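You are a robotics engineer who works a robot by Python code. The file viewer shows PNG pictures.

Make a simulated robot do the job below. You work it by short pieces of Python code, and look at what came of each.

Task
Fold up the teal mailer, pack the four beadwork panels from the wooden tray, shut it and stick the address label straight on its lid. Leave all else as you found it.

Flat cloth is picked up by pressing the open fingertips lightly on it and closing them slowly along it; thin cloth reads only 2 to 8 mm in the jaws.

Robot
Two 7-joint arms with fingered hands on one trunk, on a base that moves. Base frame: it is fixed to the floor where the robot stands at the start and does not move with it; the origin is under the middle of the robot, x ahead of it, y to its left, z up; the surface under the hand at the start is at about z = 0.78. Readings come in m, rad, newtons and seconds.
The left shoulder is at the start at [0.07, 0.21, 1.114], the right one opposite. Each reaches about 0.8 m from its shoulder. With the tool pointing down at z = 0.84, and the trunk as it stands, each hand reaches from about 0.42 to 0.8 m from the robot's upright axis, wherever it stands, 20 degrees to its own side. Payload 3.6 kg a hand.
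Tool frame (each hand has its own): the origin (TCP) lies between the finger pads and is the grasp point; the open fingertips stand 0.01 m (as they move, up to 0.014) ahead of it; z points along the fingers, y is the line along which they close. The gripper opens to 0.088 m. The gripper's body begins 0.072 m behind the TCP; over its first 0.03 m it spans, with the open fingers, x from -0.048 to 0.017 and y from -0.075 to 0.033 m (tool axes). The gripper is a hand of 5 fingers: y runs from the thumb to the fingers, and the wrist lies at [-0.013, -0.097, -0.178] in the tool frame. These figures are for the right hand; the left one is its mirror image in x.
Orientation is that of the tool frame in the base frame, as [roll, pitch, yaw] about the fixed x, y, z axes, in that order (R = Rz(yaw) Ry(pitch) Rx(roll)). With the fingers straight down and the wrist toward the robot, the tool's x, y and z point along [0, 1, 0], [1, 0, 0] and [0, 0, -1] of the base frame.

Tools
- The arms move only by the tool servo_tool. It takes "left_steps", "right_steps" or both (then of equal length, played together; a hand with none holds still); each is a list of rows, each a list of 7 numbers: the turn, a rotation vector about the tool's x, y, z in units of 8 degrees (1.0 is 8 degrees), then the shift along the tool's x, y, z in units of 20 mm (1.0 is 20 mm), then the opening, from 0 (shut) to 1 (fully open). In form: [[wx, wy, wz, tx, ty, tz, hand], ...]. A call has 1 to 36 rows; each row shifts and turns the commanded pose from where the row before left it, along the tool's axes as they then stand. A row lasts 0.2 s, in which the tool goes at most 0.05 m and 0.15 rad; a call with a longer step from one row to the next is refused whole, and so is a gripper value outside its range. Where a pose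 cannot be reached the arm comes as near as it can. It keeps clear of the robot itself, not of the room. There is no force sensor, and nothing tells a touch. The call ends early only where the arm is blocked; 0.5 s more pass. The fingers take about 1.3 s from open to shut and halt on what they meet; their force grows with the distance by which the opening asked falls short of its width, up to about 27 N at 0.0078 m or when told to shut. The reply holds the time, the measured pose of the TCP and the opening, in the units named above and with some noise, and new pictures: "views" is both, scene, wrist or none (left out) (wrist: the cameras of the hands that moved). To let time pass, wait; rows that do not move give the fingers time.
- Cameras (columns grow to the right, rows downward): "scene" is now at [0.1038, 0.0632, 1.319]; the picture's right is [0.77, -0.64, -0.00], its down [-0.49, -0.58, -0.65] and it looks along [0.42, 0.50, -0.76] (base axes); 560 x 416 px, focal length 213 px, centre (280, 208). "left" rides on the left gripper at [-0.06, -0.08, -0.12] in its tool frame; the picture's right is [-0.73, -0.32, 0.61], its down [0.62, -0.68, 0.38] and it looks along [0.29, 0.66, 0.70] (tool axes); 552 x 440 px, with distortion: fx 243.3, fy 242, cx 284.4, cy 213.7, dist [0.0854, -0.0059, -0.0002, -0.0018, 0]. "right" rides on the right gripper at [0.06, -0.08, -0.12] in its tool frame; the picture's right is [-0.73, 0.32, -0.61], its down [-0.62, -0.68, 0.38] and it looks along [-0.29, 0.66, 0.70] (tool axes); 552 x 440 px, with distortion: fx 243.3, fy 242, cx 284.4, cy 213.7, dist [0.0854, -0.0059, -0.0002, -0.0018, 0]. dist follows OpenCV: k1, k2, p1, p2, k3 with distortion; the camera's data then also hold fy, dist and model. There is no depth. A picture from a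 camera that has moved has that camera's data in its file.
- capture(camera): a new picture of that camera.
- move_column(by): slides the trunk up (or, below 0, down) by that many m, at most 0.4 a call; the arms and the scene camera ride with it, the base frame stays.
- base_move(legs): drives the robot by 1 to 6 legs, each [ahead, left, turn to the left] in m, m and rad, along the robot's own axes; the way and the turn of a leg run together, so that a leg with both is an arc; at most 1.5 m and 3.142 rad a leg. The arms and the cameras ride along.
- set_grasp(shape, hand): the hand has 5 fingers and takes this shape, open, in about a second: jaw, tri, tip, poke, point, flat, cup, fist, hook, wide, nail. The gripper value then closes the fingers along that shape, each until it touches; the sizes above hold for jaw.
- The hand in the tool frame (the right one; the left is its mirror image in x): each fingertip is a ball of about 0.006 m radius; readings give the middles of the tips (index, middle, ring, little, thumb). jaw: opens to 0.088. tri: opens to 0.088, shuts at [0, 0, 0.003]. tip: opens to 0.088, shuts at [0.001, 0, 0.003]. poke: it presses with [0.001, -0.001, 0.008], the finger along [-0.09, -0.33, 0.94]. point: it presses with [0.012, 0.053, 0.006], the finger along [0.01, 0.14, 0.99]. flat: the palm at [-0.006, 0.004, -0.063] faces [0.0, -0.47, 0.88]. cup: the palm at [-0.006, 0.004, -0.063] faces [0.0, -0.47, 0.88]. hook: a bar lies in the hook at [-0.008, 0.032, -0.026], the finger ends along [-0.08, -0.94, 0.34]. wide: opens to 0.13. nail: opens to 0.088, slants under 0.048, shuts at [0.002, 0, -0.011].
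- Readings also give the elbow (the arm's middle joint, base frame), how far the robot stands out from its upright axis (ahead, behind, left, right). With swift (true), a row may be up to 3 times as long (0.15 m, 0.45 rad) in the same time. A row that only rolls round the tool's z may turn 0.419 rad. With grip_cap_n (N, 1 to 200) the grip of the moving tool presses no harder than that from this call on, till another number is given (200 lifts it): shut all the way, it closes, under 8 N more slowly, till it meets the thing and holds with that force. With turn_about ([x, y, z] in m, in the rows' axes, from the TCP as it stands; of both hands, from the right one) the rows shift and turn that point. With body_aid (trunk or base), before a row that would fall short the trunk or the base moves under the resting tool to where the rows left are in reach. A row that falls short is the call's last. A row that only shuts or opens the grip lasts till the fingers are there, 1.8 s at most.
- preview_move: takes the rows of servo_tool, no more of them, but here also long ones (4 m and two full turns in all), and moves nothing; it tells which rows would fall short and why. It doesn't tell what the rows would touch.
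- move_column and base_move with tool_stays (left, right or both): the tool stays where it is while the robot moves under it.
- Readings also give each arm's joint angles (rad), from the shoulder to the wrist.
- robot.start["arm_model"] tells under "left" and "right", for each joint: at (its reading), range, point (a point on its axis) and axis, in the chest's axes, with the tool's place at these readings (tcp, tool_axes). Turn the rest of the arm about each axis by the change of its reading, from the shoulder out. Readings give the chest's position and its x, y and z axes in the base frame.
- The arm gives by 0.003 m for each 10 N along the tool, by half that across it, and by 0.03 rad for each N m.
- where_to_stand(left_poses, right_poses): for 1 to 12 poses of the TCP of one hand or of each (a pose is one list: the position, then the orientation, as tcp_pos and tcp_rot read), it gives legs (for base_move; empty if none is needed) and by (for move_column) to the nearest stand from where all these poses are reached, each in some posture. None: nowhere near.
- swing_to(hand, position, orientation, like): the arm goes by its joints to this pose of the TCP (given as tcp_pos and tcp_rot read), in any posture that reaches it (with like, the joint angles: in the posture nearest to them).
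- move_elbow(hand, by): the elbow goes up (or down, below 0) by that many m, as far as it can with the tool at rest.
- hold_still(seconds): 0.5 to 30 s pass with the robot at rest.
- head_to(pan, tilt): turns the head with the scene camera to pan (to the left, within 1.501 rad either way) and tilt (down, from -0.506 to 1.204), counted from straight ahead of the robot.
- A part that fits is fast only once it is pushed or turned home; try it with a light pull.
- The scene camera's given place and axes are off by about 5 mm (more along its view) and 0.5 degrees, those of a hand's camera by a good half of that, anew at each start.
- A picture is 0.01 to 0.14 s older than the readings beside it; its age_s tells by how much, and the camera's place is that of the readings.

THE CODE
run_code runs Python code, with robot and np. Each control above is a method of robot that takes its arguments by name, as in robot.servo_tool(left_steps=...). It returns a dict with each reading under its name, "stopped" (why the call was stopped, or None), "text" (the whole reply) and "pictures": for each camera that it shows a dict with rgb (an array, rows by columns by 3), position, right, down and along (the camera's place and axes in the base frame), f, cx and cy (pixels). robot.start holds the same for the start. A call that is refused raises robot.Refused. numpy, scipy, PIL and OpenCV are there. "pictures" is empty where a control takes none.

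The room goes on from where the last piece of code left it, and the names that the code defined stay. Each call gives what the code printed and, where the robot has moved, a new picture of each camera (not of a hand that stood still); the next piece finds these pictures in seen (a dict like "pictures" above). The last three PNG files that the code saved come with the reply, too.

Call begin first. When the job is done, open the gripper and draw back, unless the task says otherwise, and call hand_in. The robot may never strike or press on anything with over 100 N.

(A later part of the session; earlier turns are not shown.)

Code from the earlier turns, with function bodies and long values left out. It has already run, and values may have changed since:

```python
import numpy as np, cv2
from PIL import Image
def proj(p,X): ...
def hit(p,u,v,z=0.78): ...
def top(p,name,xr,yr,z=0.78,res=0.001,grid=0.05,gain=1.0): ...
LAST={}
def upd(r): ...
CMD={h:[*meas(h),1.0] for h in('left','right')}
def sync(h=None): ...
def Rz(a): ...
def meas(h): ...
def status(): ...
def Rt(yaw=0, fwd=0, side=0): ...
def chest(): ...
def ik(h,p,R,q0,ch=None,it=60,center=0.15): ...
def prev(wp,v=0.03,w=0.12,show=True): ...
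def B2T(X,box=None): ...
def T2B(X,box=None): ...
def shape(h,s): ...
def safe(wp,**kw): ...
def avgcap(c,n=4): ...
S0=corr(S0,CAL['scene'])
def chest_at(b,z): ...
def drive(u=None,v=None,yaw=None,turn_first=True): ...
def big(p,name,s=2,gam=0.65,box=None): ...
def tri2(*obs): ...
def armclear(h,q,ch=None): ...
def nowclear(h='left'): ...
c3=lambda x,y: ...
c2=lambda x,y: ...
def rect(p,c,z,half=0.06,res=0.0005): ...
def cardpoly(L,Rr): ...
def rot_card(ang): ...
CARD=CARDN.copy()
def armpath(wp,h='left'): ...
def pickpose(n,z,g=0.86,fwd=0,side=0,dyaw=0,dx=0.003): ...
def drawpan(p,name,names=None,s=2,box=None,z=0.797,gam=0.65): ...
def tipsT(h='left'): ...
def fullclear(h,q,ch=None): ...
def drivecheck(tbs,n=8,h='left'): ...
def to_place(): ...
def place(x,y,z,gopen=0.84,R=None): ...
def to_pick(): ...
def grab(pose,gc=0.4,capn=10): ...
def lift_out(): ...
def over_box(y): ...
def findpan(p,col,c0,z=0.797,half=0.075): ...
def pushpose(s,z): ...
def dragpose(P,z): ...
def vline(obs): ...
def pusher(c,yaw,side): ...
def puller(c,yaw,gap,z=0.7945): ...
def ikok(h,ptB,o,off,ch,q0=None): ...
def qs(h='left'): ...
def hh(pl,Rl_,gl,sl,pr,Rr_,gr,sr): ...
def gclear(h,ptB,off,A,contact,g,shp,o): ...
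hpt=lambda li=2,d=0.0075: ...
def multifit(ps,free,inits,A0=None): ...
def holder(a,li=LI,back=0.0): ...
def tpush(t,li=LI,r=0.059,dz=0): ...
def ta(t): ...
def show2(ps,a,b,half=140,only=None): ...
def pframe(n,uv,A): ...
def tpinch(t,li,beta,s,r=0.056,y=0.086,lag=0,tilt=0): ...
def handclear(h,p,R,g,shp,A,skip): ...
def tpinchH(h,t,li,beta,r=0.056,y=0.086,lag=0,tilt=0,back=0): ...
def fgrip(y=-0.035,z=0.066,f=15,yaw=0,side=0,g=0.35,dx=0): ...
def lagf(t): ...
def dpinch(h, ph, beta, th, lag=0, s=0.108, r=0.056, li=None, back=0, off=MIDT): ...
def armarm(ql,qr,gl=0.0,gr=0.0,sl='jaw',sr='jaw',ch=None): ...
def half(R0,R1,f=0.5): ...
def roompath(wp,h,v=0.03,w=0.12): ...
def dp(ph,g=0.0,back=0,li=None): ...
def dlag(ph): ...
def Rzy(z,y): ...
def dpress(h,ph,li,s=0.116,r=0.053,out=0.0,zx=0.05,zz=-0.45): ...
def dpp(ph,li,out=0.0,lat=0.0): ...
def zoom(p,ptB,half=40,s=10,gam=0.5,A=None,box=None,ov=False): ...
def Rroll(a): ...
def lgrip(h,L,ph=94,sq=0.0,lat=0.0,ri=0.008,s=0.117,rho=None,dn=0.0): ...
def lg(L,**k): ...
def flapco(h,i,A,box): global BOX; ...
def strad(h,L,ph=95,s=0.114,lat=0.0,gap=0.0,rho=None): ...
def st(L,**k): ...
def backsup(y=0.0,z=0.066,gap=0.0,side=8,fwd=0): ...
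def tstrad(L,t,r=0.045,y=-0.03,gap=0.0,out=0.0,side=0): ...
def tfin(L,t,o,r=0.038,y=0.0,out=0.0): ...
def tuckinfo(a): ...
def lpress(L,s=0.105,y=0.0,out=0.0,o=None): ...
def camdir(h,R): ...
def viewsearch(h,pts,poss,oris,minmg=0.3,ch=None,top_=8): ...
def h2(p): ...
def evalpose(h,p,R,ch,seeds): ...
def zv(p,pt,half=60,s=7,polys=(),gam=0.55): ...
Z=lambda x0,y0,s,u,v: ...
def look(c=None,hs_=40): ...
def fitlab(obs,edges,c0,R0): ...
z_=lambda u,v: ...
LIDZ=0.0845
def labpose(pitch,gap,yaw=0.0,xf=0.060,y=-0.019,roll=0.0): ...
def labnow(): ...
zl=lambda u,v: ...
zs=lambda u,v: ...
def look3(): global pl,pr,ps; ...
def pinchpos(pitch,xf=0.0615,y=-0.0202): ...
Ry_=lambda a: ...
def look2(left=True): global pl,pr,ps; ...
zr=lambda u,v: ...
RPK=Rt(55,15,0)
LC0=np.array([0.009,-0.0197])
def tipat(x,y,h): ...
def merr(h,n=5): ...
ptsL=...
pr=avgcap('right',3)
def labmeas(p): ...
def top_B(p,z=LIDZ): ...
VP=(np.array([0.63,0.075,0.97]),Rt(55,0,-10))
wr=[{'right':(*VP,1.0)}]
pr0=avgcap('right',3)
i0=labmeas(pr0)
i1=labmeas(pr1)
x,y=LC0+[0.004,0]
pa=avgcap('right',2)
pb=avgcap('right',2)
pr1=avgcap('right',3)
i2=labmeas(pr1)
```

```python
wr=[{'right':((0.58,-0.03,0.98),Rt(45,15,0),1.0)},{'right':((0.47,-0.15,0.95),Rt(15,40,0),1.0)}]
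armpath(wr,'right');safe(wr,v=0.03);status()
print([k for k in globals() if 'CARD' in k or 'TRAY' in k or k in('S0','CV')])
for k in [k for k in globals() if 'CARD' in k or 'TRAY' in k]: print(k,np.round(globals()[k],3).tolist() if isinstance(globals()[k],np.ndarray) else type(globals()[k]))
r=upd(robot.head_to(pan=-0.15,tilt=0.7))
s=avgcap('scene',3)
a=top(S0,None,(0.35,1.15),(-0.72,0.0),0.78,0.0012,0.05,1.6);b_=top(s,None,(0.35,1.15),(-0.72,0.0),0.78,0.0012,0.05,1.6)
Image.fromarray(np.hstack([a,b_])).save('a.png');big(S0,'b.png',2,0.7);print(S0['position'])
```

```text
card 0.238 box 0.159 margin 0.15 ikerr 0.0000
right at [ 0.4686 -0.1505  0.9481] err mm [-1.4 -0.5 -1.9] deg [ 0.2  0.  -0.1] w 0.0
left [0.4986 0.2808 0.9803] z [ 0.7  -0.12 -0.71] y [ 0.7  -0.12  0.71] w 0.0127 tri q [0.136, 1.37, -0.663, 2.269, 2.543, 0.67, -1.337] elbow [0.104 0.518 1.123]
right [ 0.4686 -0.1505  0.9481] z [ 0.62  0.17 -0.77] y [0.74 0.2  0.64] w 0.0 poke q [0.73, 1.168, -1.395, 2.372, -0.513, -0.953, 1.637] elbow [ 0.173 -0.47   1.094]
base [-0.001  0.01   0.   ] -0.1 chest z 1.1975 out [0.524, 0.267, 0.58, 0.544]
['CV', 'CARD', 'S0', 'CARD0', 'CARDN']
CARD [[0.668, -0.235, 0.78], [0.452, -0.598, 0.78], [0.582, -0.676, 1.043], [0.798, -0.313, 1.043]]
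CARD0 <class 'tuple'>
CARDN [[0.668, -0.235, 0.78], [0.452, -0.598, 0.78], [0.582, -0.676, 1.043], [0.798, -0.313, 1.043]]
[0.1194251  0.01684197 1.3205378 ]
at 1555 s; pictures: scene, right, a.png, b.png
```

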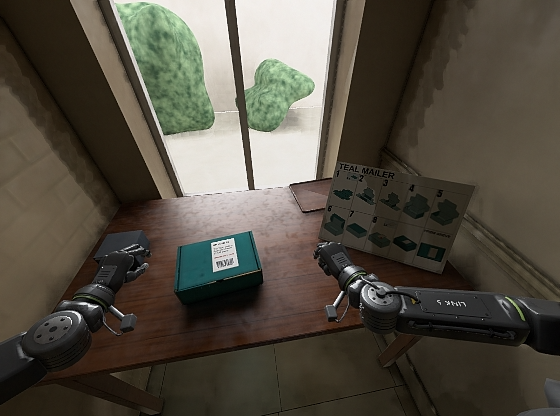

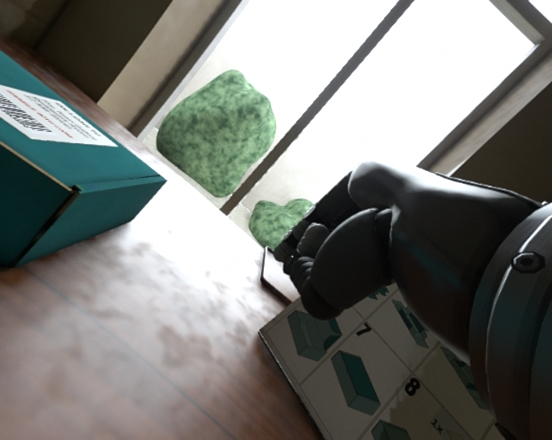

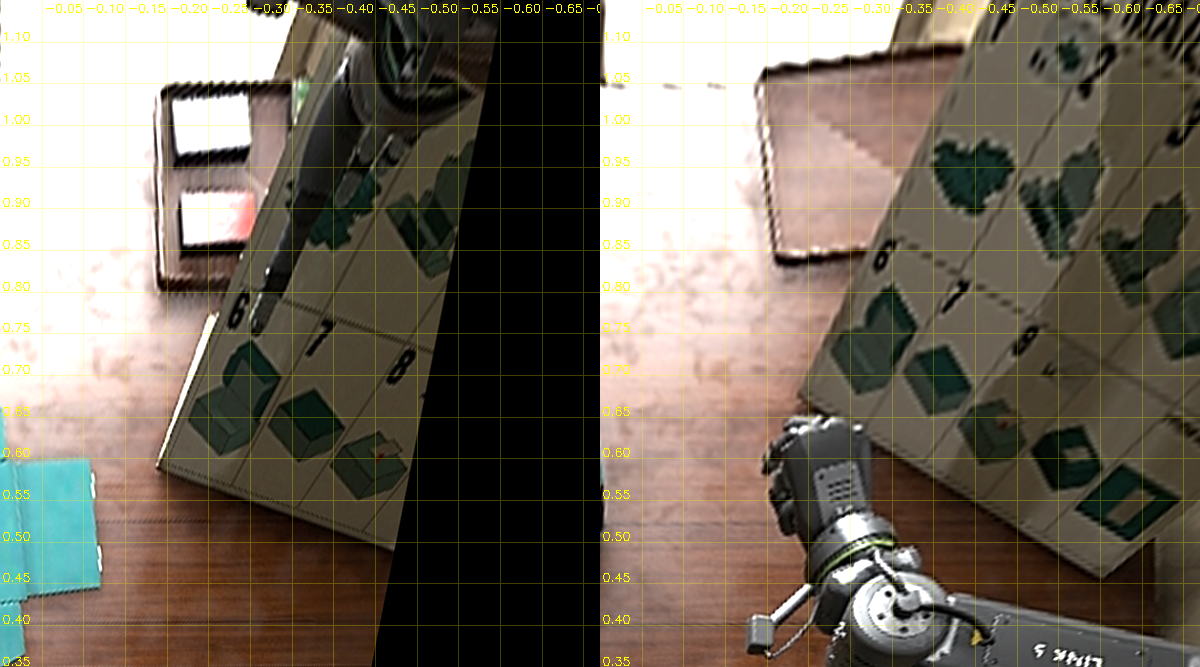

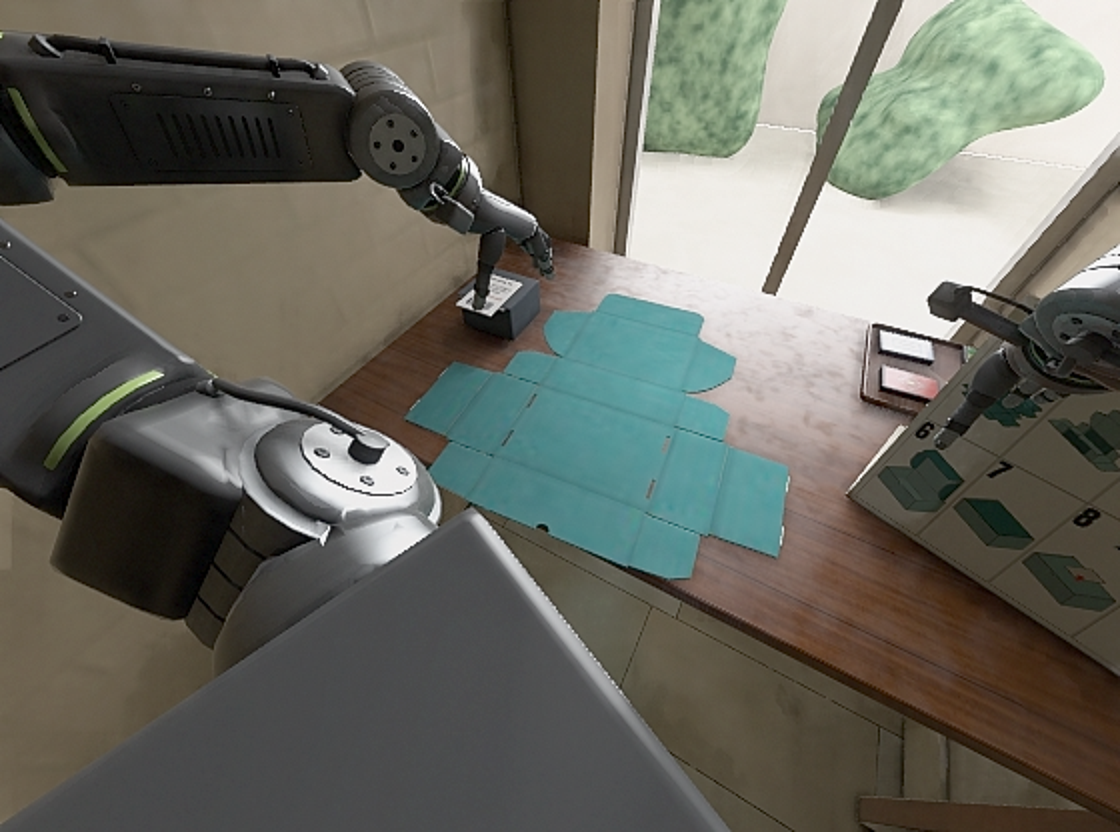

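```python
SA=s
Image.fromarray(zv(SA,CARD.mean(0),95,5,[CARD],0.6)).save('a.png')
def cardframe(BL,BR):
    BL=np.array([*BL[:2],0.78]);BR=np.array([*BR[:2],0.78]);d=(BR-BL)/np.linalg.norm(BR-BL);nb=np.array([-d[1],d[0],0]);return BL,d,nb,np.degrees(np.arctan2(nb[1],nb[0]))
def cardgrip(BL,BR,s_=0.12,below=0.02):
    o,d,nb,hd=cardframe(BL,BR);up=(nb*0.152+[0,0,0.263]);L=np.linalg.norm(up);up/=L
    return o+d*s_+up*(L-below),Rt(hd,-30,0),up
ORIG=((0.588,-0.189),(0.449,-0.591))
g0=cardgrip(CARD[0],CARD[1]);g1=cardgrip(*ORIG);print(g0[0],g1[0],cardframe(CARD[0],CARD[1])[3],cardframe(*ORIG)[3])
seedsR=[[0.7,1.1,-1.3,1.8,-0.85,0.45,1.7],[1.35,0.4,-1.4,1.1,1.7,-1.0,-0.6],LAST['right_joint angles']]
for b in[(0.14,0.01,0),(0.2,0.01,0),(0.16,0.0,-15),(0.2,0.0,-15),(0.2,-0.05,-25)]:
    for z in(1.3,1.4):
        ch=chest_at(b,z);o=[]
        for p,R in[(g0[0]+g0[2]*0.05,g0[1]),g0[:2],g1[:2],(g1[0]+g1[2]*0.05,g1[1])]:
            q,e,mg,el=ik('right',p,R,seedsR[0],ch,it=40);o.append('%.3f/%.2f'%(e,mg))
        print(b,z,o,np.round(q,1),np.round(el,2))
print(LAST['trunk travel left (down, up)'])
```

```text
[ 0.72866041 -0.41073308  1.02568397] [ 0.68298206 -0.34881304  1.02568397] -30.754394079558615 -19.073908721913643
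(0.14, 0.01, 0) 1.3 ['0.153/0.00', '0.203/0.00', '0.244/0.00', '0.222/0.00'] [ 1.6  0.9 -1.7  1.1 -1.6  1.4  3. ] [ 0.43 -0.42  1.3 ]
(0.14, 0.01, 0) 1.4 ['0.108/0.00', '0.157/0.00', '0.221/0.00', '0.213/0.00'] [ 1.3  0.8 -1.6  1.  -1.7  1.2  3. ] [ 0.43 -0.4   1.35]
(0.2, 0.01, 0) 1.3 ['0.234/0.00', '0.260/0.00', '0.280/0.00', '0.267/0.00'] [ 1.5  1.1 -1.5  1.5 -1.7  1.4  3. ] [ 0.44 -0.46  1.28]
(0.2, 0.01, 0) 1.4 ['0.225/0.00', '0.244/0.00', '0.240/0.00', '0.249/0.00'] [ 1.   1.  -1.1  1.4 -1.9  1.4  3. ] [ 0.44 -0.44  1.31]
(0.16, 0.0, -15) 1.3 ['0.147/0.00', '0.128/0.00', '0.227/0.00', '0.200/0.00'] [ 1.6  0.4 -1.8  0.9 -1.4  1.3  3. ] [ 0.43 -0.4   1.31]
(0.16, 0.0, -15) 1.4 ['0.153/0.00', '0.121/0.00', '0.166/0.00', '0.182/0.00'] [ 1.3  0.4 -1.4  0.8 -1.8  1.3  3. ] [ 0.43 -0.38  1.32]
(0.2, 0.0, -15) 1.3 ['0.187/0.00', '0.227/0.00', '0.268/0.00', '0.243/0.00'] [ 1.5  0.6 -1.5  1.2 -1.7  1.4  3. ] [ 0.43 -0.44  1.28]
(0.2, 0.0, -15) 1.4 ['0.154/0.00', '0.192/0.00', '0.174/0.00', '0.208/0.00'] [ 1.   0.5 -0.9  1.1 -2.3  1.4  3. ] [ 0.42 -0.4   1.26]
(0.2, -0.05, -25) 1.3 ['0.139/0.00', '0.210/0.00', '0.271/0.00', '0.252/0.00'] [ 1.4  0.2 -1.2  1.  -2.1  1.4  3. ] [ 0.43 -0.43  1.24]
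(0.2, -0.05, -25) 1.4 ['0.167/0.00', '0.144/0.00', '0.166/0.00', '0.166/0.00'] [ 0.9 -0.1 -0.4  0.9 -2.9  1.4  3. ] [ 0.42 -0.34  1.23]
[-0.736, 0.204]
at 1555 s; pictures: a.png
```

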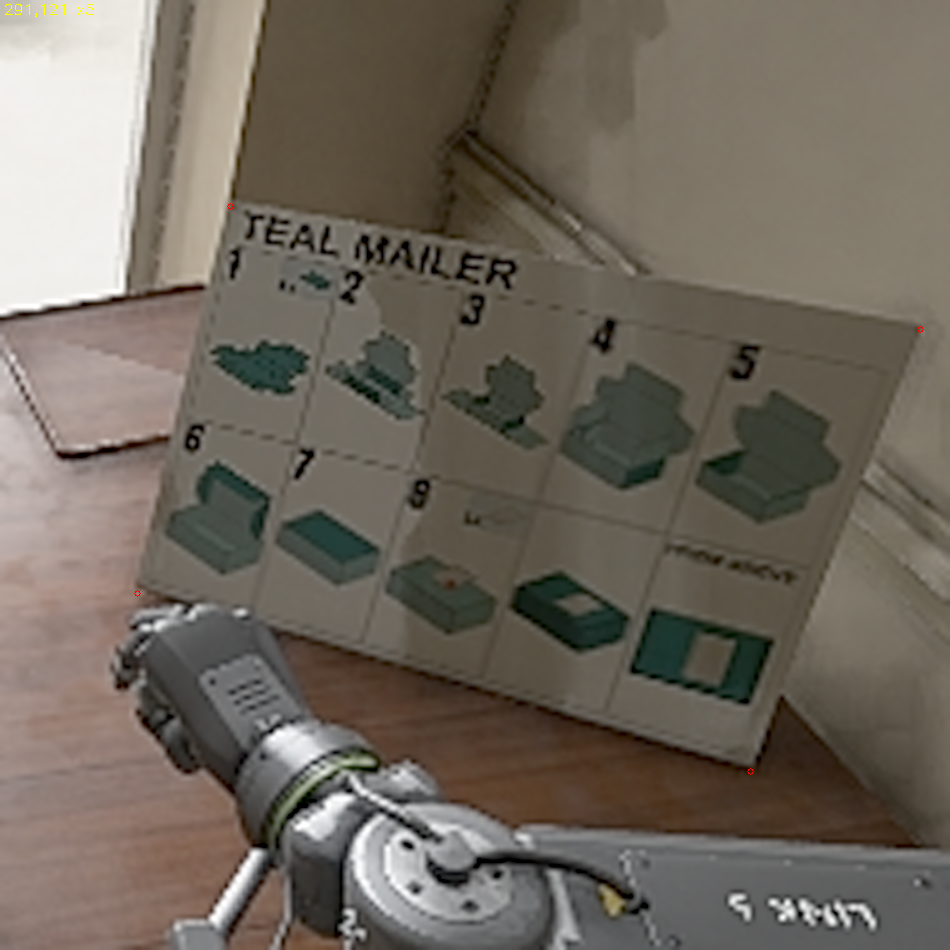

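```python
print(LAST['right_joint angles'])
for b in[(0.14,0.01,0),(0.2,0.01,0),(0.16,0.0,-15),(0.2,0.0,-15),(0.2,-0.05,-25)]:
    for z in(1.3,1.38):
        ch=chest_at(b,z)
        for sd in([1.35,0.6,-1.4,1.1,1.5,-1.0,0.3],[1.3,0.6,-1.5,1.0,-0.3,0.6,1.8]):
            o=[]
            for p,R in[(g0[0]+g0[2]*0.05,g0[1]),g0[:2],g1[:2],(g1[0]+g1[2]*0.05,g1[1])]:
                q,e,mg,el=ik('right',p,R,sd,ch,it=40);o.append('%.3f/%.2f'%(e,mg))
            print(b,z,o,np.round(q,1),np.round(el,2))
```

```text
[0.73, 1.168, -1.395, 2.372, -0.511, -0.953, 1.635]
(0.14, 0.01, 0) 1.3 ['0.000/0.05', '0.000/0.14', '0.000/0.17', '0.000/0.12'] [ 1.7  0.9 -1.9  1.2  1.7 -1.3  0.6] [ 0.42 -0.42  1.32]
(0.14, 0.01, 0) 1.3 ['0.147/0.00', '0.682/0.00', '0.559/0.00', '0.541/0.00'] [ 2.8  0.4 -2.6  2.  -0.5  0.4  3. ] [ 0.34 -0.31  1.56]
(0.14, 0.01, 0) 1.38 ['0.000/0.15', '0.000/0.25', '0.000/0.28', '0.000/0.22'] [ 1.5  0.9 -1.8  1.1  1.5 -1.2  0.6] [ 0.43 -0.41  1.35]
(0.14, 0.01, 0) 1.38 ['0.102/0.00', '0.692/0.00', '0.559/0.00', '0.551/0.00'] [ 2.6  0.4 -2.6  2.  -0.4  0.3  3. ] [ 0.37 -0.32  1.61]
(0.2, 0.01, 0) 1.3 ['0.000/0.10', '0.000/0.15', '0.000/0.15', '0.000/0.10'] [ 1.7  1.1 -1.9  1.5  1.6 -1.3  0.8] [ 0.43 -0.46  1.32]
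(0.2, 0.01, 0) 1.3 ['0.691/0.00', '0.706/0.00', '0.591/0.00', '0.579/0.00'] [ 2.9  0.4 -2.6  2.4 -0.5  0.2  3. ] [ 0.35 -0.3   1.58]
(0.2, 0.01, 0) 1.38 ['0.000/0.21', '0.000/0.28', '0.000/0.28', '0.000/0.22'] [ 1.5  1.1 -1.8  1.5  1.5 -1.2  0.8] [ 0.44 -0.46  1.35]
(0.2, 0.01, 0) 1.38 ['0.744/0.00', '0.745/0.00', '0.626/0.00', '0.614/0.00'] [ 2.9  0.4 -2.6  2.5 -0.4  0.   3. ] [ 0.37 -0.32  1.64]
(0.16, 0.0, -15) 1.3 ['0.017/0.00', '0.000/0.10', '0.000/0.19', '0.000/0.13'] [ 1.7  0.5 -1.9  1.   1.7 -1.3  0.6] [ 0.42 -0.4   1.32]
(0.16, 0.0, -15) 1.3 ['0.101/0.00', '0.143/0.00', '0.325/0.00', '0.232/0.00'] [ 2.1  0.2 -2.6  1.1 -0.4  0.8  3. ] [ 0.43 -0.33  1.43]
(0.16, 0.0, -15) 1.38 ['0.024/0.10', '0.011/0.07', '0.000/0.26', '0.000/0.20'] [ 1.5  0.4 -1.8  0.9  1.6 -1.2  0.5] [ 0.42 -0.39  1.34]
(0.16, 0.0, -15) 1.38 ['0.105/0.00', '0.114/0.00', '0.328/0.00', '0.243/0.00'] [ 1.9  0.1 -2.6  1.1 -0.4  0.7  3. ] [ 0.45 -0.33  1.47]
(0.2, 0.0, -15) 1.3 ['0.000/0.09', '0.000/0.16', '0.000/0.21', '0.000/0.16'] [ 1.7  0.6 -1.9  1.3  1.7 -1.2  0.7] [ 0.43 -0.44  1.33]
(0.2, 0.0, -15) 1.3 ['0.200/0.00', '0.388/0.00', '0.357/0.00', '0.330/0.00'] [ 2.3  0.1 -2.6  1.6 -0.3  0.6  3. ] [ 0.43 -0.31  1.5 ]
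(0.2, 0.0, -15) 1.38 ['0.000/0.17', '0.000/0.24', '0.000/0.28', '0.000/0.23'] [ 1.5  0.6 -1.8  1.2  1.5 -1.2  0.7] [ 0.43 -0.43  1.35]
(0.2, 0.0, -15) 1.38 ['0.175/0.00', '0.377/0.00', '0.362/0.00', '0.345/0.00'] [ 2.2  0.1 -2.6  1.6 -0.2  0.5  3. ] [ 0.46 -0.31  1.54]
(0.2, -0.05, -25) 1.3 ['0.000/0.02', '0.000/0.13', '0.000/0.21', '0.000/0.16'] [ 1.7  0.2 -1.9  1.1  1.8 -1.3  0.7] [ 0.43 -0.44  1.33]
(0.2, -0.05, -25) 1.3 ['0.130/0.00', '0.303/0.00', '0.284/0.00', '0.259/0.00'] [ 2.2 -0.2 -2.6  1.3 -0.1  0.7  3. ] [ 0.43 -0.32  1.46]
(0.2, -0.05, -25) 1.38 ['0.010/0.00', '0.000/0.21', '0.000/0.26', '0.000/0.21'] [ 1.5  0.2 -1.8  1.   1.6 -1.2  0.7] [ 0.43 -0.43  1.35]
(0.2, -0.05, -25) 1.38 ['0.129/0.00', '0.298/0.00', '0.304/0.00', '0.281/0.00'] [ 2.1 -0.2 -2.6  1.3 -0.1  0.6  3. ] [ 0.45 -0.32  1.5 ]
at 1555 s; pictures: none, as the robot has not moved
```

```python
r=upd(robot.move_column(by=float(1.385-chest()[0][2])));print(r['stopped']);sync()
drive(0.17,0.01,0);shape('right','jaw');status()
print(drivecheck([(0.17,0.01,0)],h='right'))
Rg=Rt(-30.75,-28,0)
wr=[{'right':((0.68,-0.25,1.14),Rt(0,10,0),1.0)},{'right':(g0[0]+g0[2]*0.075,Rg,0.8)}]
armpath(wr,'right');roompath(wr,'right');print(prev(wr))
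```

```text
None
drive None [0.176 0.009 0.085] out [0.526, 0.267, 0.58, 0.544]
left [0.6725 0.2812 1.1676] z [ 0.7  -0.12 -0.71] y [ 0.7  -0.12  0.71] w 0.0127 tri q [0.148, 1.375, -0.679, 2.269, 2.536, 0.674, -1.328] elbow [0.279 0.516 1.31 ]
right [ 0.6418 -0.1513  1.1372] z [ 0.62  0.17 -0.77] y [0.74 0.2  0.64] w 0.0807 jaw q [0.733, 1.168, -1.4, 2.372, -0.511, -0.955, 1.637] elbow [ 0.346 -0.474  1.281]
base [0.176 0.009 0.   ] 0.1 chest z 1.3857 out [0.523, 0.267, 0.58, 0.544]
drive to (0.17, 0.01, 0) card 0.197 box 0.260
0.1971874243192111
card 0.046 box 0.328 margin 0.10 ikerr 0.0000
right wall 0.146 dispenser 0.629 table 0.283
True
at 1560 s; pictures: scene, right, left
```

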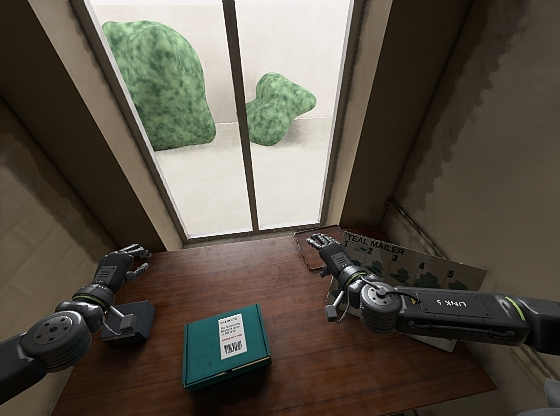

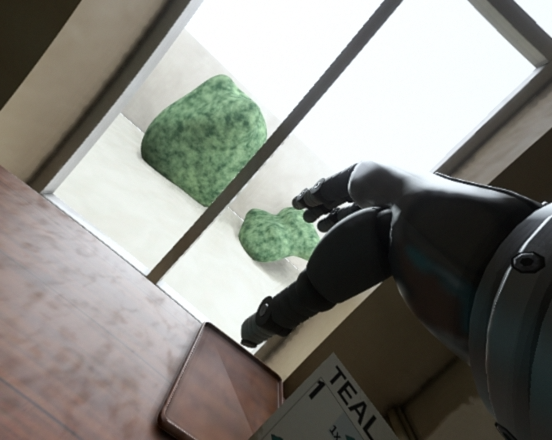

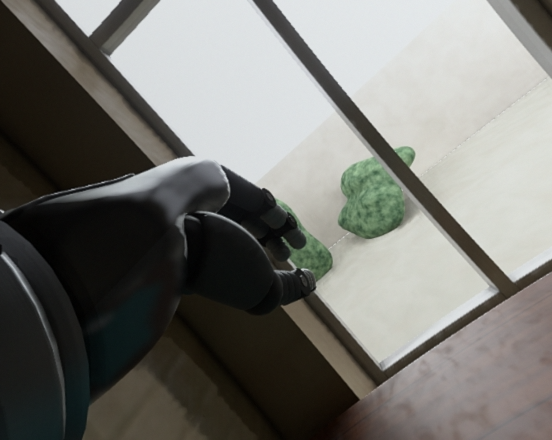

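```python
pr0=avgcap('right',2);print('TL pred',proj(pr0,CARD[3]));print(tri2((pr0,(333,352)),(SA,Z(291,121,5,233,202))))
safe(wr,v=0.025);status()
r=upd(robot.head_to(pan=-0.45,tilt=0.8))
pr=avgcap('right',3);ps=avgcap('scene',3)
edge=np.array([CARD[3]*(1-t)+CARD[2]*t for t in np.linspace(0,1,15)])
Image.fromarray(zv(pr,g0[0],200,2,[edge],0.55)).save('a.png');Image.fromarray(zv(ps,CARD.mean(0),120,4,[edge,CARD],0.55)).save('b.png')
```

```text
TL pred [332.69665772 355.87547596]
(array([ 0.8115, -0.3192,  1.0404]), [0.0015, 0.0015])
right at [ 0.7594 -0.4327  1.0921] err mm [-1.5 -2.8  1.5] deg [ 0.1  0.2 -0. ] w 0.0753
left [0.674  0.2807 1.1686] z [ 0.7  -0.12 -0.71] y [ 0.7  -0.12  0.71] w 0.0127 tri q [0.14, 1.37, -0.681, 2.264, 2.515, 0.674, -1.318] elbow [0.278 0.514 1.313]
right [ 0.7594 -0.4327  1.0921] z [-0.41  0.24 -0.88] y [ 0.76 -0.45 -0.47] w 0.0753 jaw q [1.267, 0.852, -1.307, 0.867, 1.319, -1.333, 0.548] elbow [ 0.459 -0.414  1.331]
base [0.176 0.009 0.   ] 0.1 chest z 1.3907 out [0.647, 0.267, 0.579, 0.513]
at 1566 s; pictures: scene, right, a.png, b.png
```

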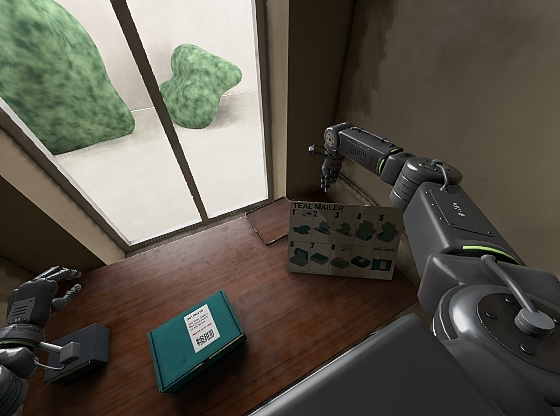

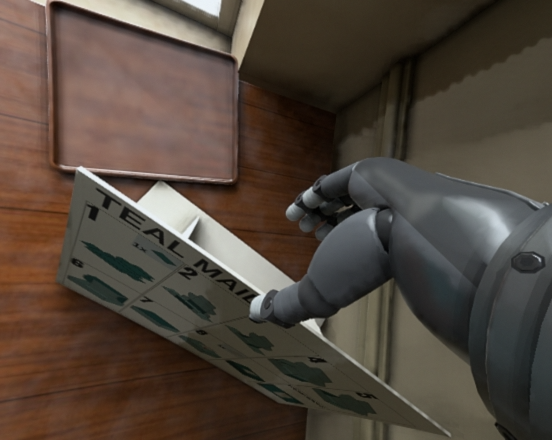

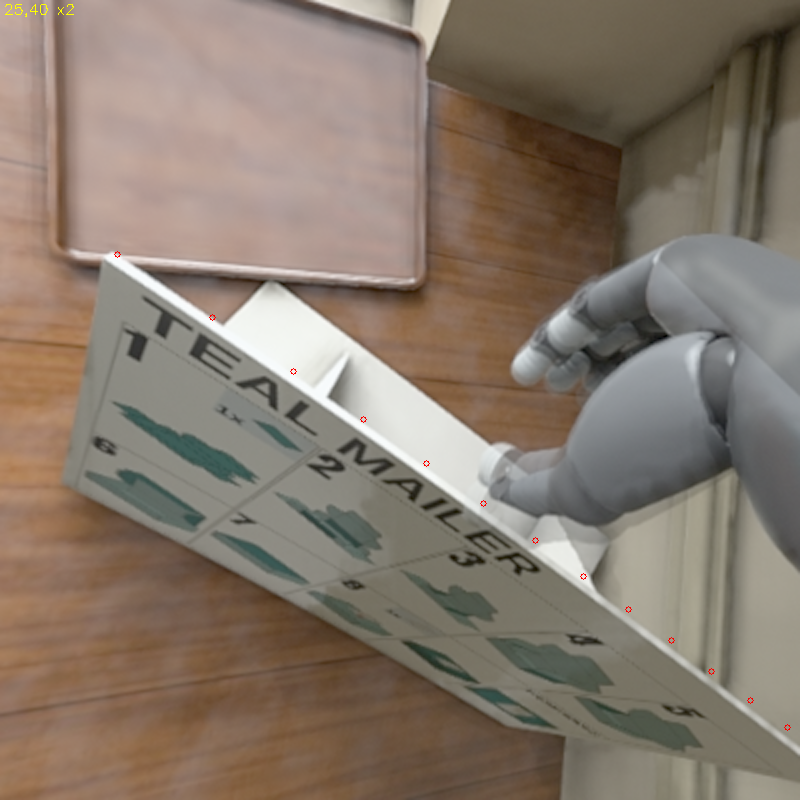

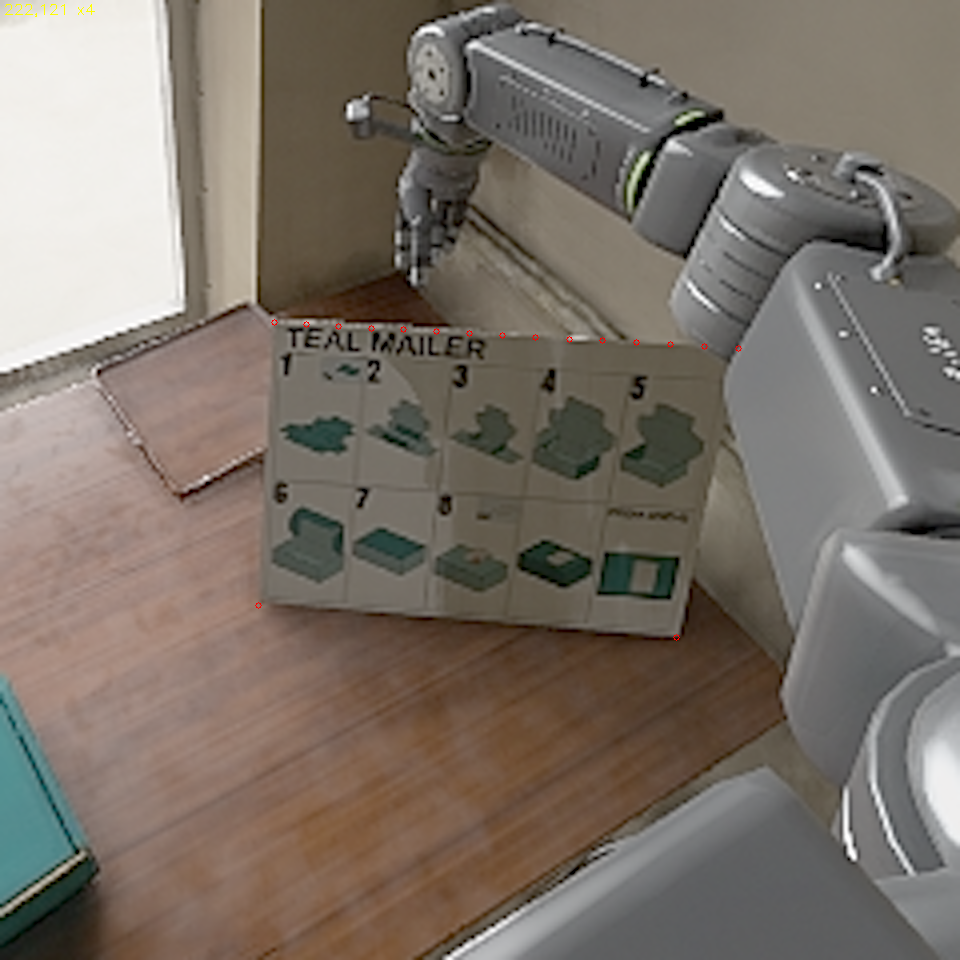

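```python
print(LAST['right_fingertips']);upd(robot.hold_still(seconds=0.5));print(LAST['right_fingertips'],LAST['right_gripper_width'])
TLn=tri2((pr,Z(25,40,2,108,257)),(ps,Z(222,121,4,275,318)),(SA,Z(291,121,5,233,202)));print(TLn)
BLn=tri2((pr,Z(25,40,2,65,483)),(ps,Z(222,121,4,262,600)),(SA,Z(291,121,5,137,587)));print(BLn)
BRn=tri2((pr,Z(25,40,2,505,727)),(ps,Z(222,121,4,680,637)),(SA,Z(291,121,5,752,767)));print(BRn)
TRn=tri2((pr,(451,437)),(SA,Z(291,121,5,920,326)));print(TRn)
print('tray',[np.round(hit(pr,*uv,z=0.795),3) for uv in[(49,170),(238,183),(238,54),(46,0)]])
```

```text
[[0.0045, 0.0258, 0.0059], [-0.0092, 0.0342, 0.0027], [-0.0228, 0.0421, 0.0002], [-0.036, 0.0397, -0.0115], [0.0009, -0.0149, 0.0013]]
[[0.0051, 0.0405, 0.0047], [-0.0085, 0.0406, 0.0031], [-0.0238, 0.0412, 0.0001], [-0.0357, 0.0385, -0.0124], [0.0001, -0.0421, 0.0035]] 0.072
(array([ 0.7963, -0.313 ,  1.0489]), [0.0004, 0.0013, 0.0011])
(array([ 0.6687, -0.2363,  0.7875]), [0.0008, 0.0026, 0.0019])
(array([ 0.4498, -0.5916,  0.7896]), [0.0036, 0.0027, 0.0011])
(array([ 0.5792, -0.6683,  1.0476]), [0.0012, 0.0012])
tray [array([ 0.818, -0.208,  0.795]), array([ 0.849, -0.456,  0.795]), array([ 1.079, -0.428,  0.795]), array([ 1.039, -0.183,  0.795])]
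at 1566 s; pictures: scene, right
```

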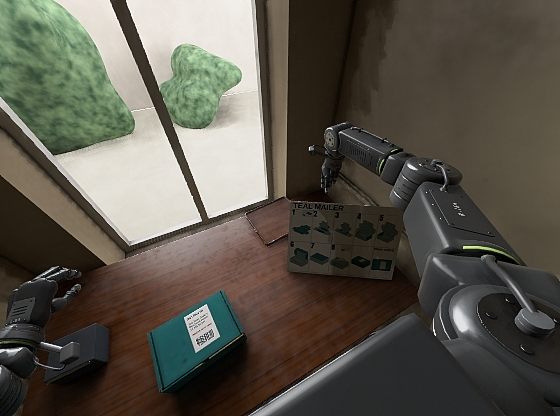

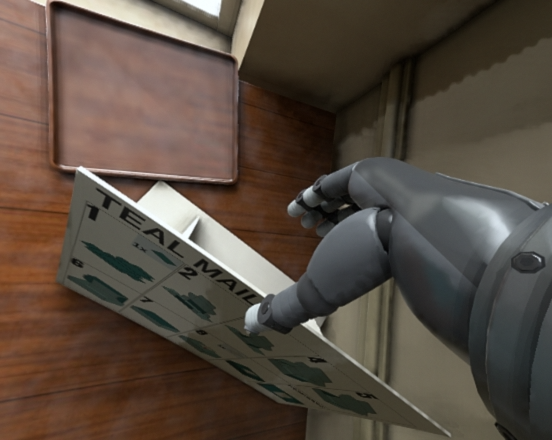

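```python
G0=g0[0]+[0,0.002,0.002];Rg=Rt(-31,-29,0)
safe([{'right':(G0,Rg,0.8)}],v=0.012);print(LAST['right_fingertips'],LAST['right_joint angles'])
pr=avgcap('right',1);big(pr,'a.png',2,0.6)
safe([{'right':(None,None,0.0),'n':1},{'right':(None,None,0.0),'n':8}],grip_cap_n=10);print(LAST['right_fingertips'])
```

```text
right at [ 0.7283 -0.4112  1.0279] err mm [-0.4 -2.5  0.2] deg [-0.1 -0.5 -0.4] w 0.072
[[0.0051, 0.0405, 0.0047], [-0.0085, 0.0406, 0.0031], [-0.0238, 0.0412, 0.0001], [-0.0359, 0.0426, -0.0133], [0.0001, -0.0421, 0.0035]] [1.11, 0.92, -1.311, 1.054, 1.292, -1.222, 0.693]
right at [ 0.7283 -0.4115  1.0276] err mm [-0.4 -2.8 -0.1] deg [ 0.1 -0.4 -0.3] w 0.0001
[[0.0049, 0.0024, 0.003], [-0.0084, 0.0017, 0.0048], [-0.0241, 0.0024, 0.0001], [-0.0358, 0.0025, -0.0103], [0.0001, -0.0088, 0.0031]]
at 1572 s; pictures: scene, right, a.png
```

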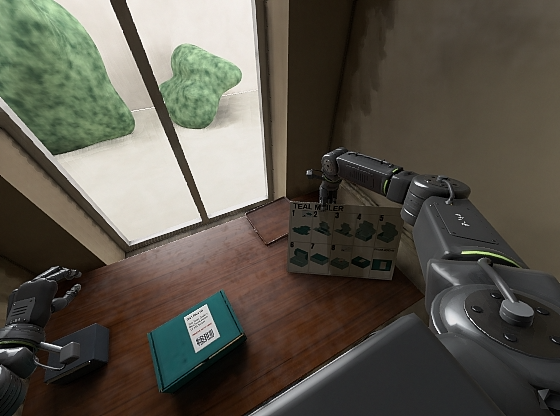

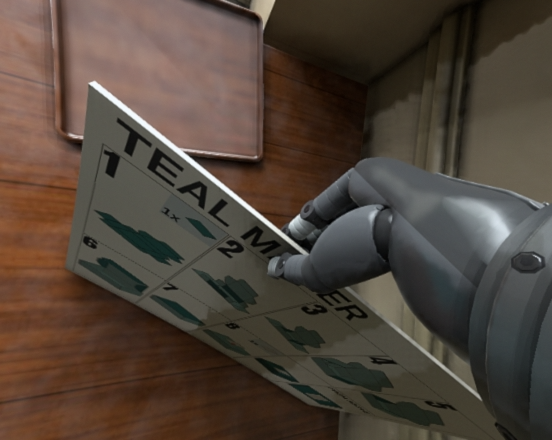

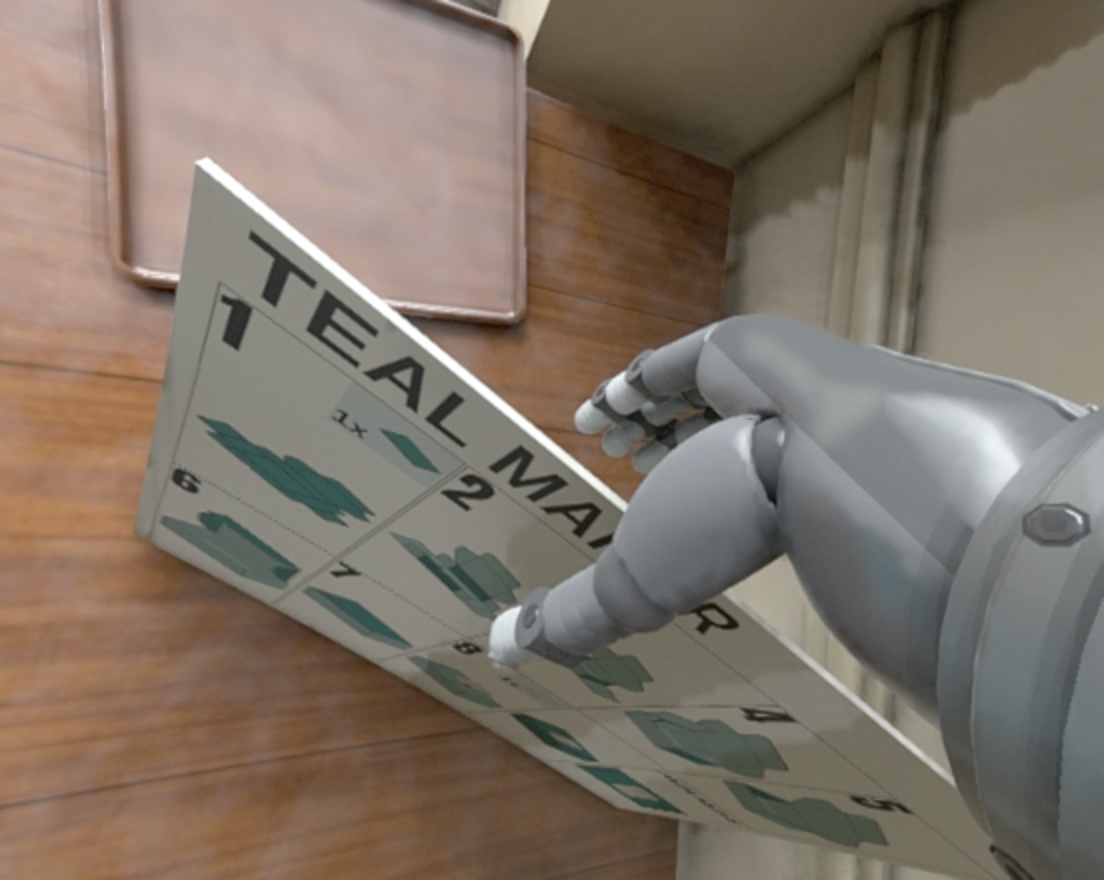

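```python
DG=g1[0]-g0[0]
def cardstep(t): return {'right':(G0+DG*t,Rz(11.7*t)@Rg,0.0)}
safe([cardstep(0.35)],v=0.003,w=0.02);print(LAST['right_fingertips'])
ORIGP=cardpoly(*ORIG);ORIGP[:,2]+=0.006
ps=avgcap('scene',3);Image.fromarray(zv(ps,CARD.mean(0),90,5,[CARD+[0,0,0.006],ORIGP],0.55)).save('b.png')
```

```text
right at [ 0.7122 -0.3893  1.0287] err mm [-0.5 -2.2  1. ] deg [-0.1 -0.2  0. ] w 0.0001
[[0.0049, 0.0024, 0.003], [-0.0087, 0.0022, 0.0025], [-0.0241, 0.0024, 0.0001], [-0.035, 0.002, -0.0101], [0.0001, -0.0088, 0.0031]]
at 1575 s; pictures: scene, right, b.png
```

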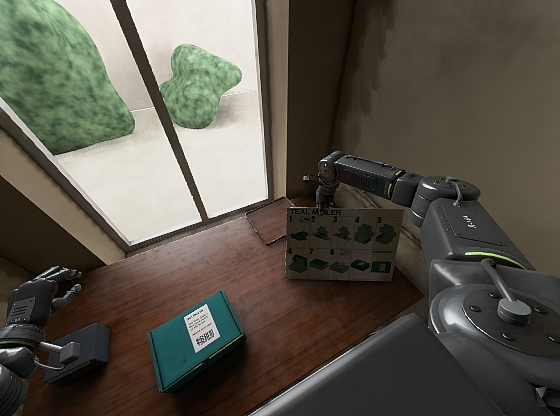

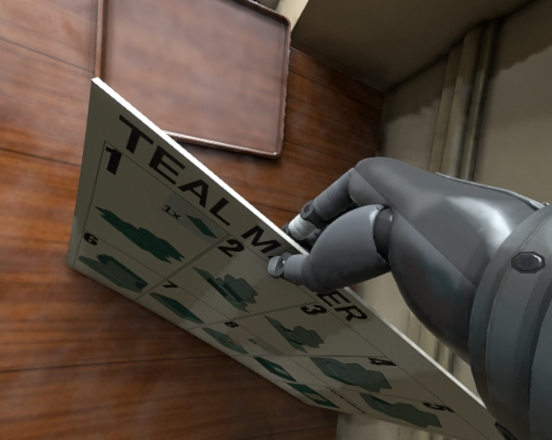

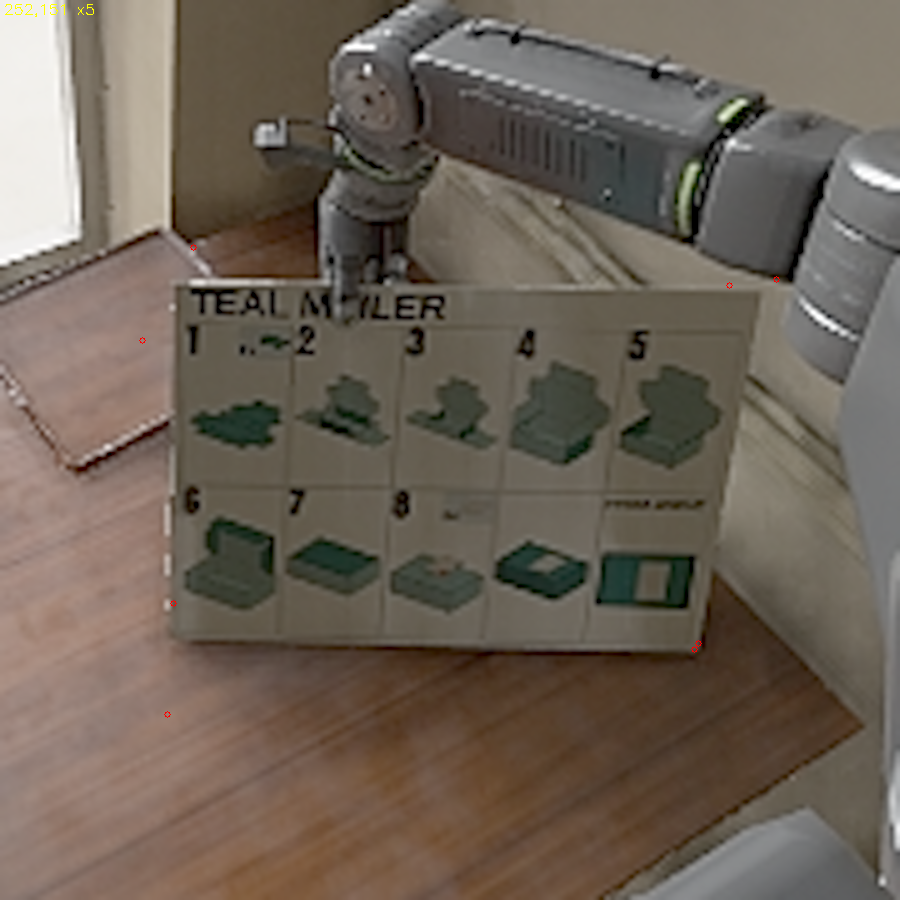

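```python
safe([cardstep(1.0)],v=0.003,w=0.02);print(LAST['right_fingertips'],LAST['right_joint angles'])
ps=avgcap('scene',3);Image.fromarray(zv(ps,ORIGP.mean(0),90,5,[ORIGP],0.55)).save('b.png')
```

```text
right at [ 0.6814 -0.3482  1.0295] err mm [-1.6 -1.4  1.8] deg [ 0.1 -0.2 -0.1] w 0.0001
[[0.0049, 0.0024, 0.003], [-0.0087, 0.0022, 0.0025], [-0.0241, 0.0024, 0.0001], [-0.036, 0.0014, -0.0101], [0.0001, -0.0088, 0.0031]] [1.089, 1.033, -1.374, 1.454, 1.248, -1.222, 0.794]
at 1579 s; pictures: scene, right, b.png
```

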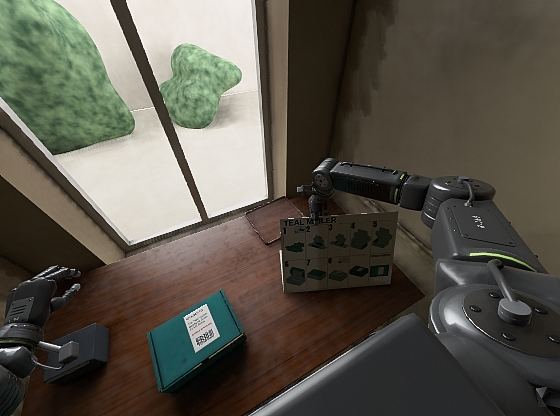

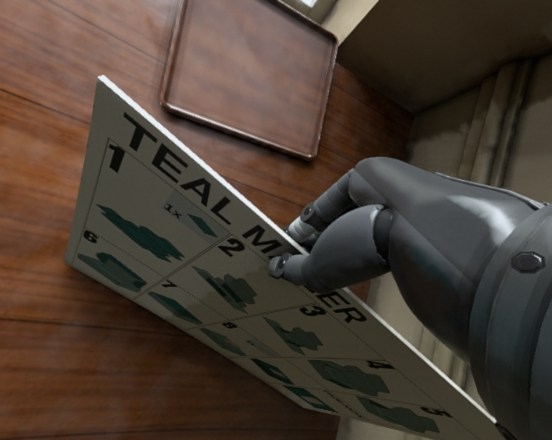

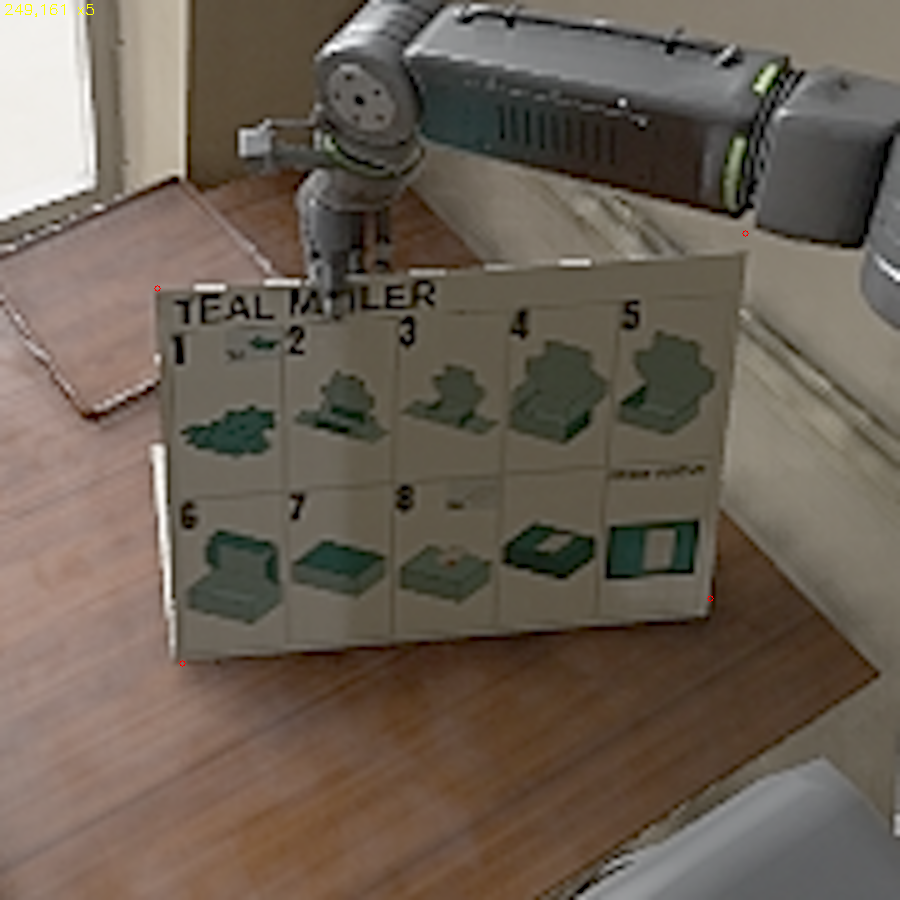

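```python
o,d,nb,hd=cardframe(*ORIG)
safe([{'right':(CMD['right'][0]+nb*0.005+[0,0,-0.002],Rz(-2.3)@CMD['right'][1],0.0)}],v=0.002,w=0.012)
safe([{'right':(None,None,0.7),'n':1},{'right':(None,None,0.7),'n':5}],grip_cap_n=200);print(LAST['right_fingertips'])
ps=avgcap('scene',3);Image.fromarray(zv(ps,ORIGP.mean(0),90,5,[ORIGP],0.55)).save('b.png')
```

```text
right at [ 0.6847 -0.3487  1.0273] err mm [-3.  -0.3  1.6] deg [ 0.2 -0.3  0.1] w 0.0001
right at [ 0.6853 -0.3485  1.0273] err mm [-2.4 -0.   1.6] deg [-0.  -0.3 -0.1] w 0.0621
[[0.0048, 0.0368, 0.0026], [-0.0105, 0.037, 0.0032], [-0.0239, 0.0368, 0.0004], [-0.036, 0.0363, -0.0105], [-0.0001, -0.0378, 0.0031]]
at 1583 s; pictures: scene, right, b.png
```

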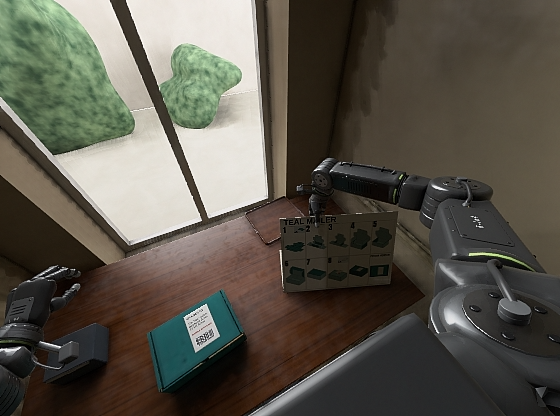

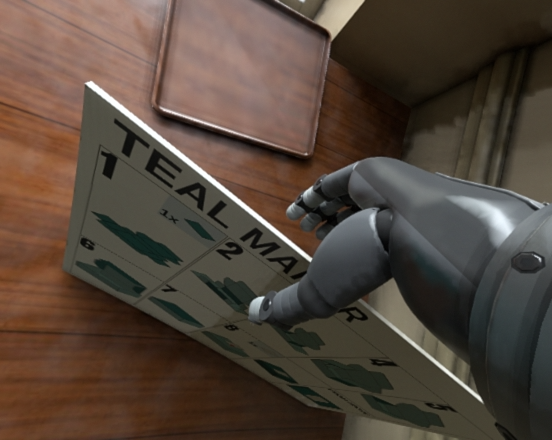

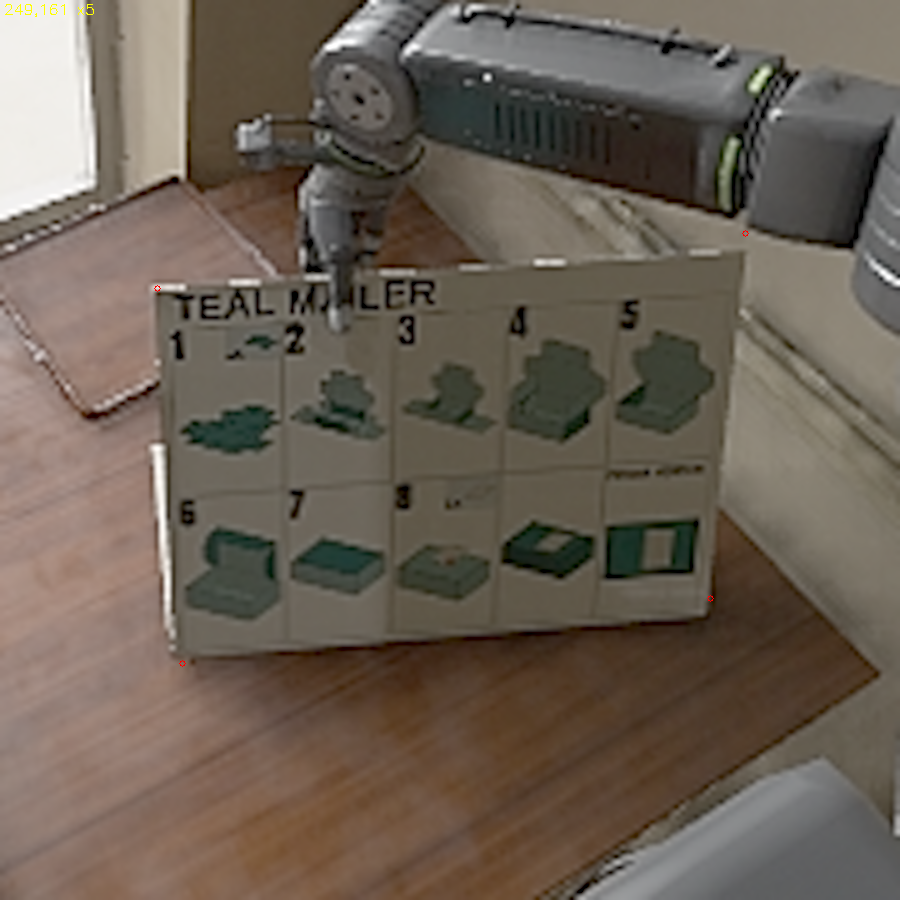

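```python
safe([{'right':(CMD['right'][0]+g1[2]*0.07,None,0.7)}],v=0.012)
safe([{'right':((0.76,-0.36,1.12),Rt(-15,-22,0),0.7)}],v=0.015)
prT=avgcap('right',3);ps=avgcap('scene',3)
Image.fromarray(top(prT,None,(0.55,1.13),(-0.55,-0.1),0.795,0.0006,0.05,1.3)).save('a.png')
print(prT['position'])
print('card',[np.round(hit(ps,*Z(249,161,5,*uv),z=z),3) for uv,z in[((176,657),0.787),((708,614),0.787),((741,253),1.048),((155,288),1.048)]])
```

```text
right at [ 0.7189 -0.3622  1.0875] err mm [-2.  -2.3  1.2] deg [ 0.1 -0.3 -0.1] w 0.0622
right at [ 0.7579 -0.3607  1.1226] err mm [-2.1 -0.7  2.6] deg [-0.4 -0.2 -0.1] w 0.0622
[ 0.74040148 -0.29033041  1.26324501]
card [array([ 0.594, -0.186,  0.787]), array([ 0.44 , -0.578,  0.787]), array([ 0.58 , -0.623,  1.048]), array([ 0.733, -0.237,  1.048])]
at 1586 s; pictures: scene, right, a.png
```

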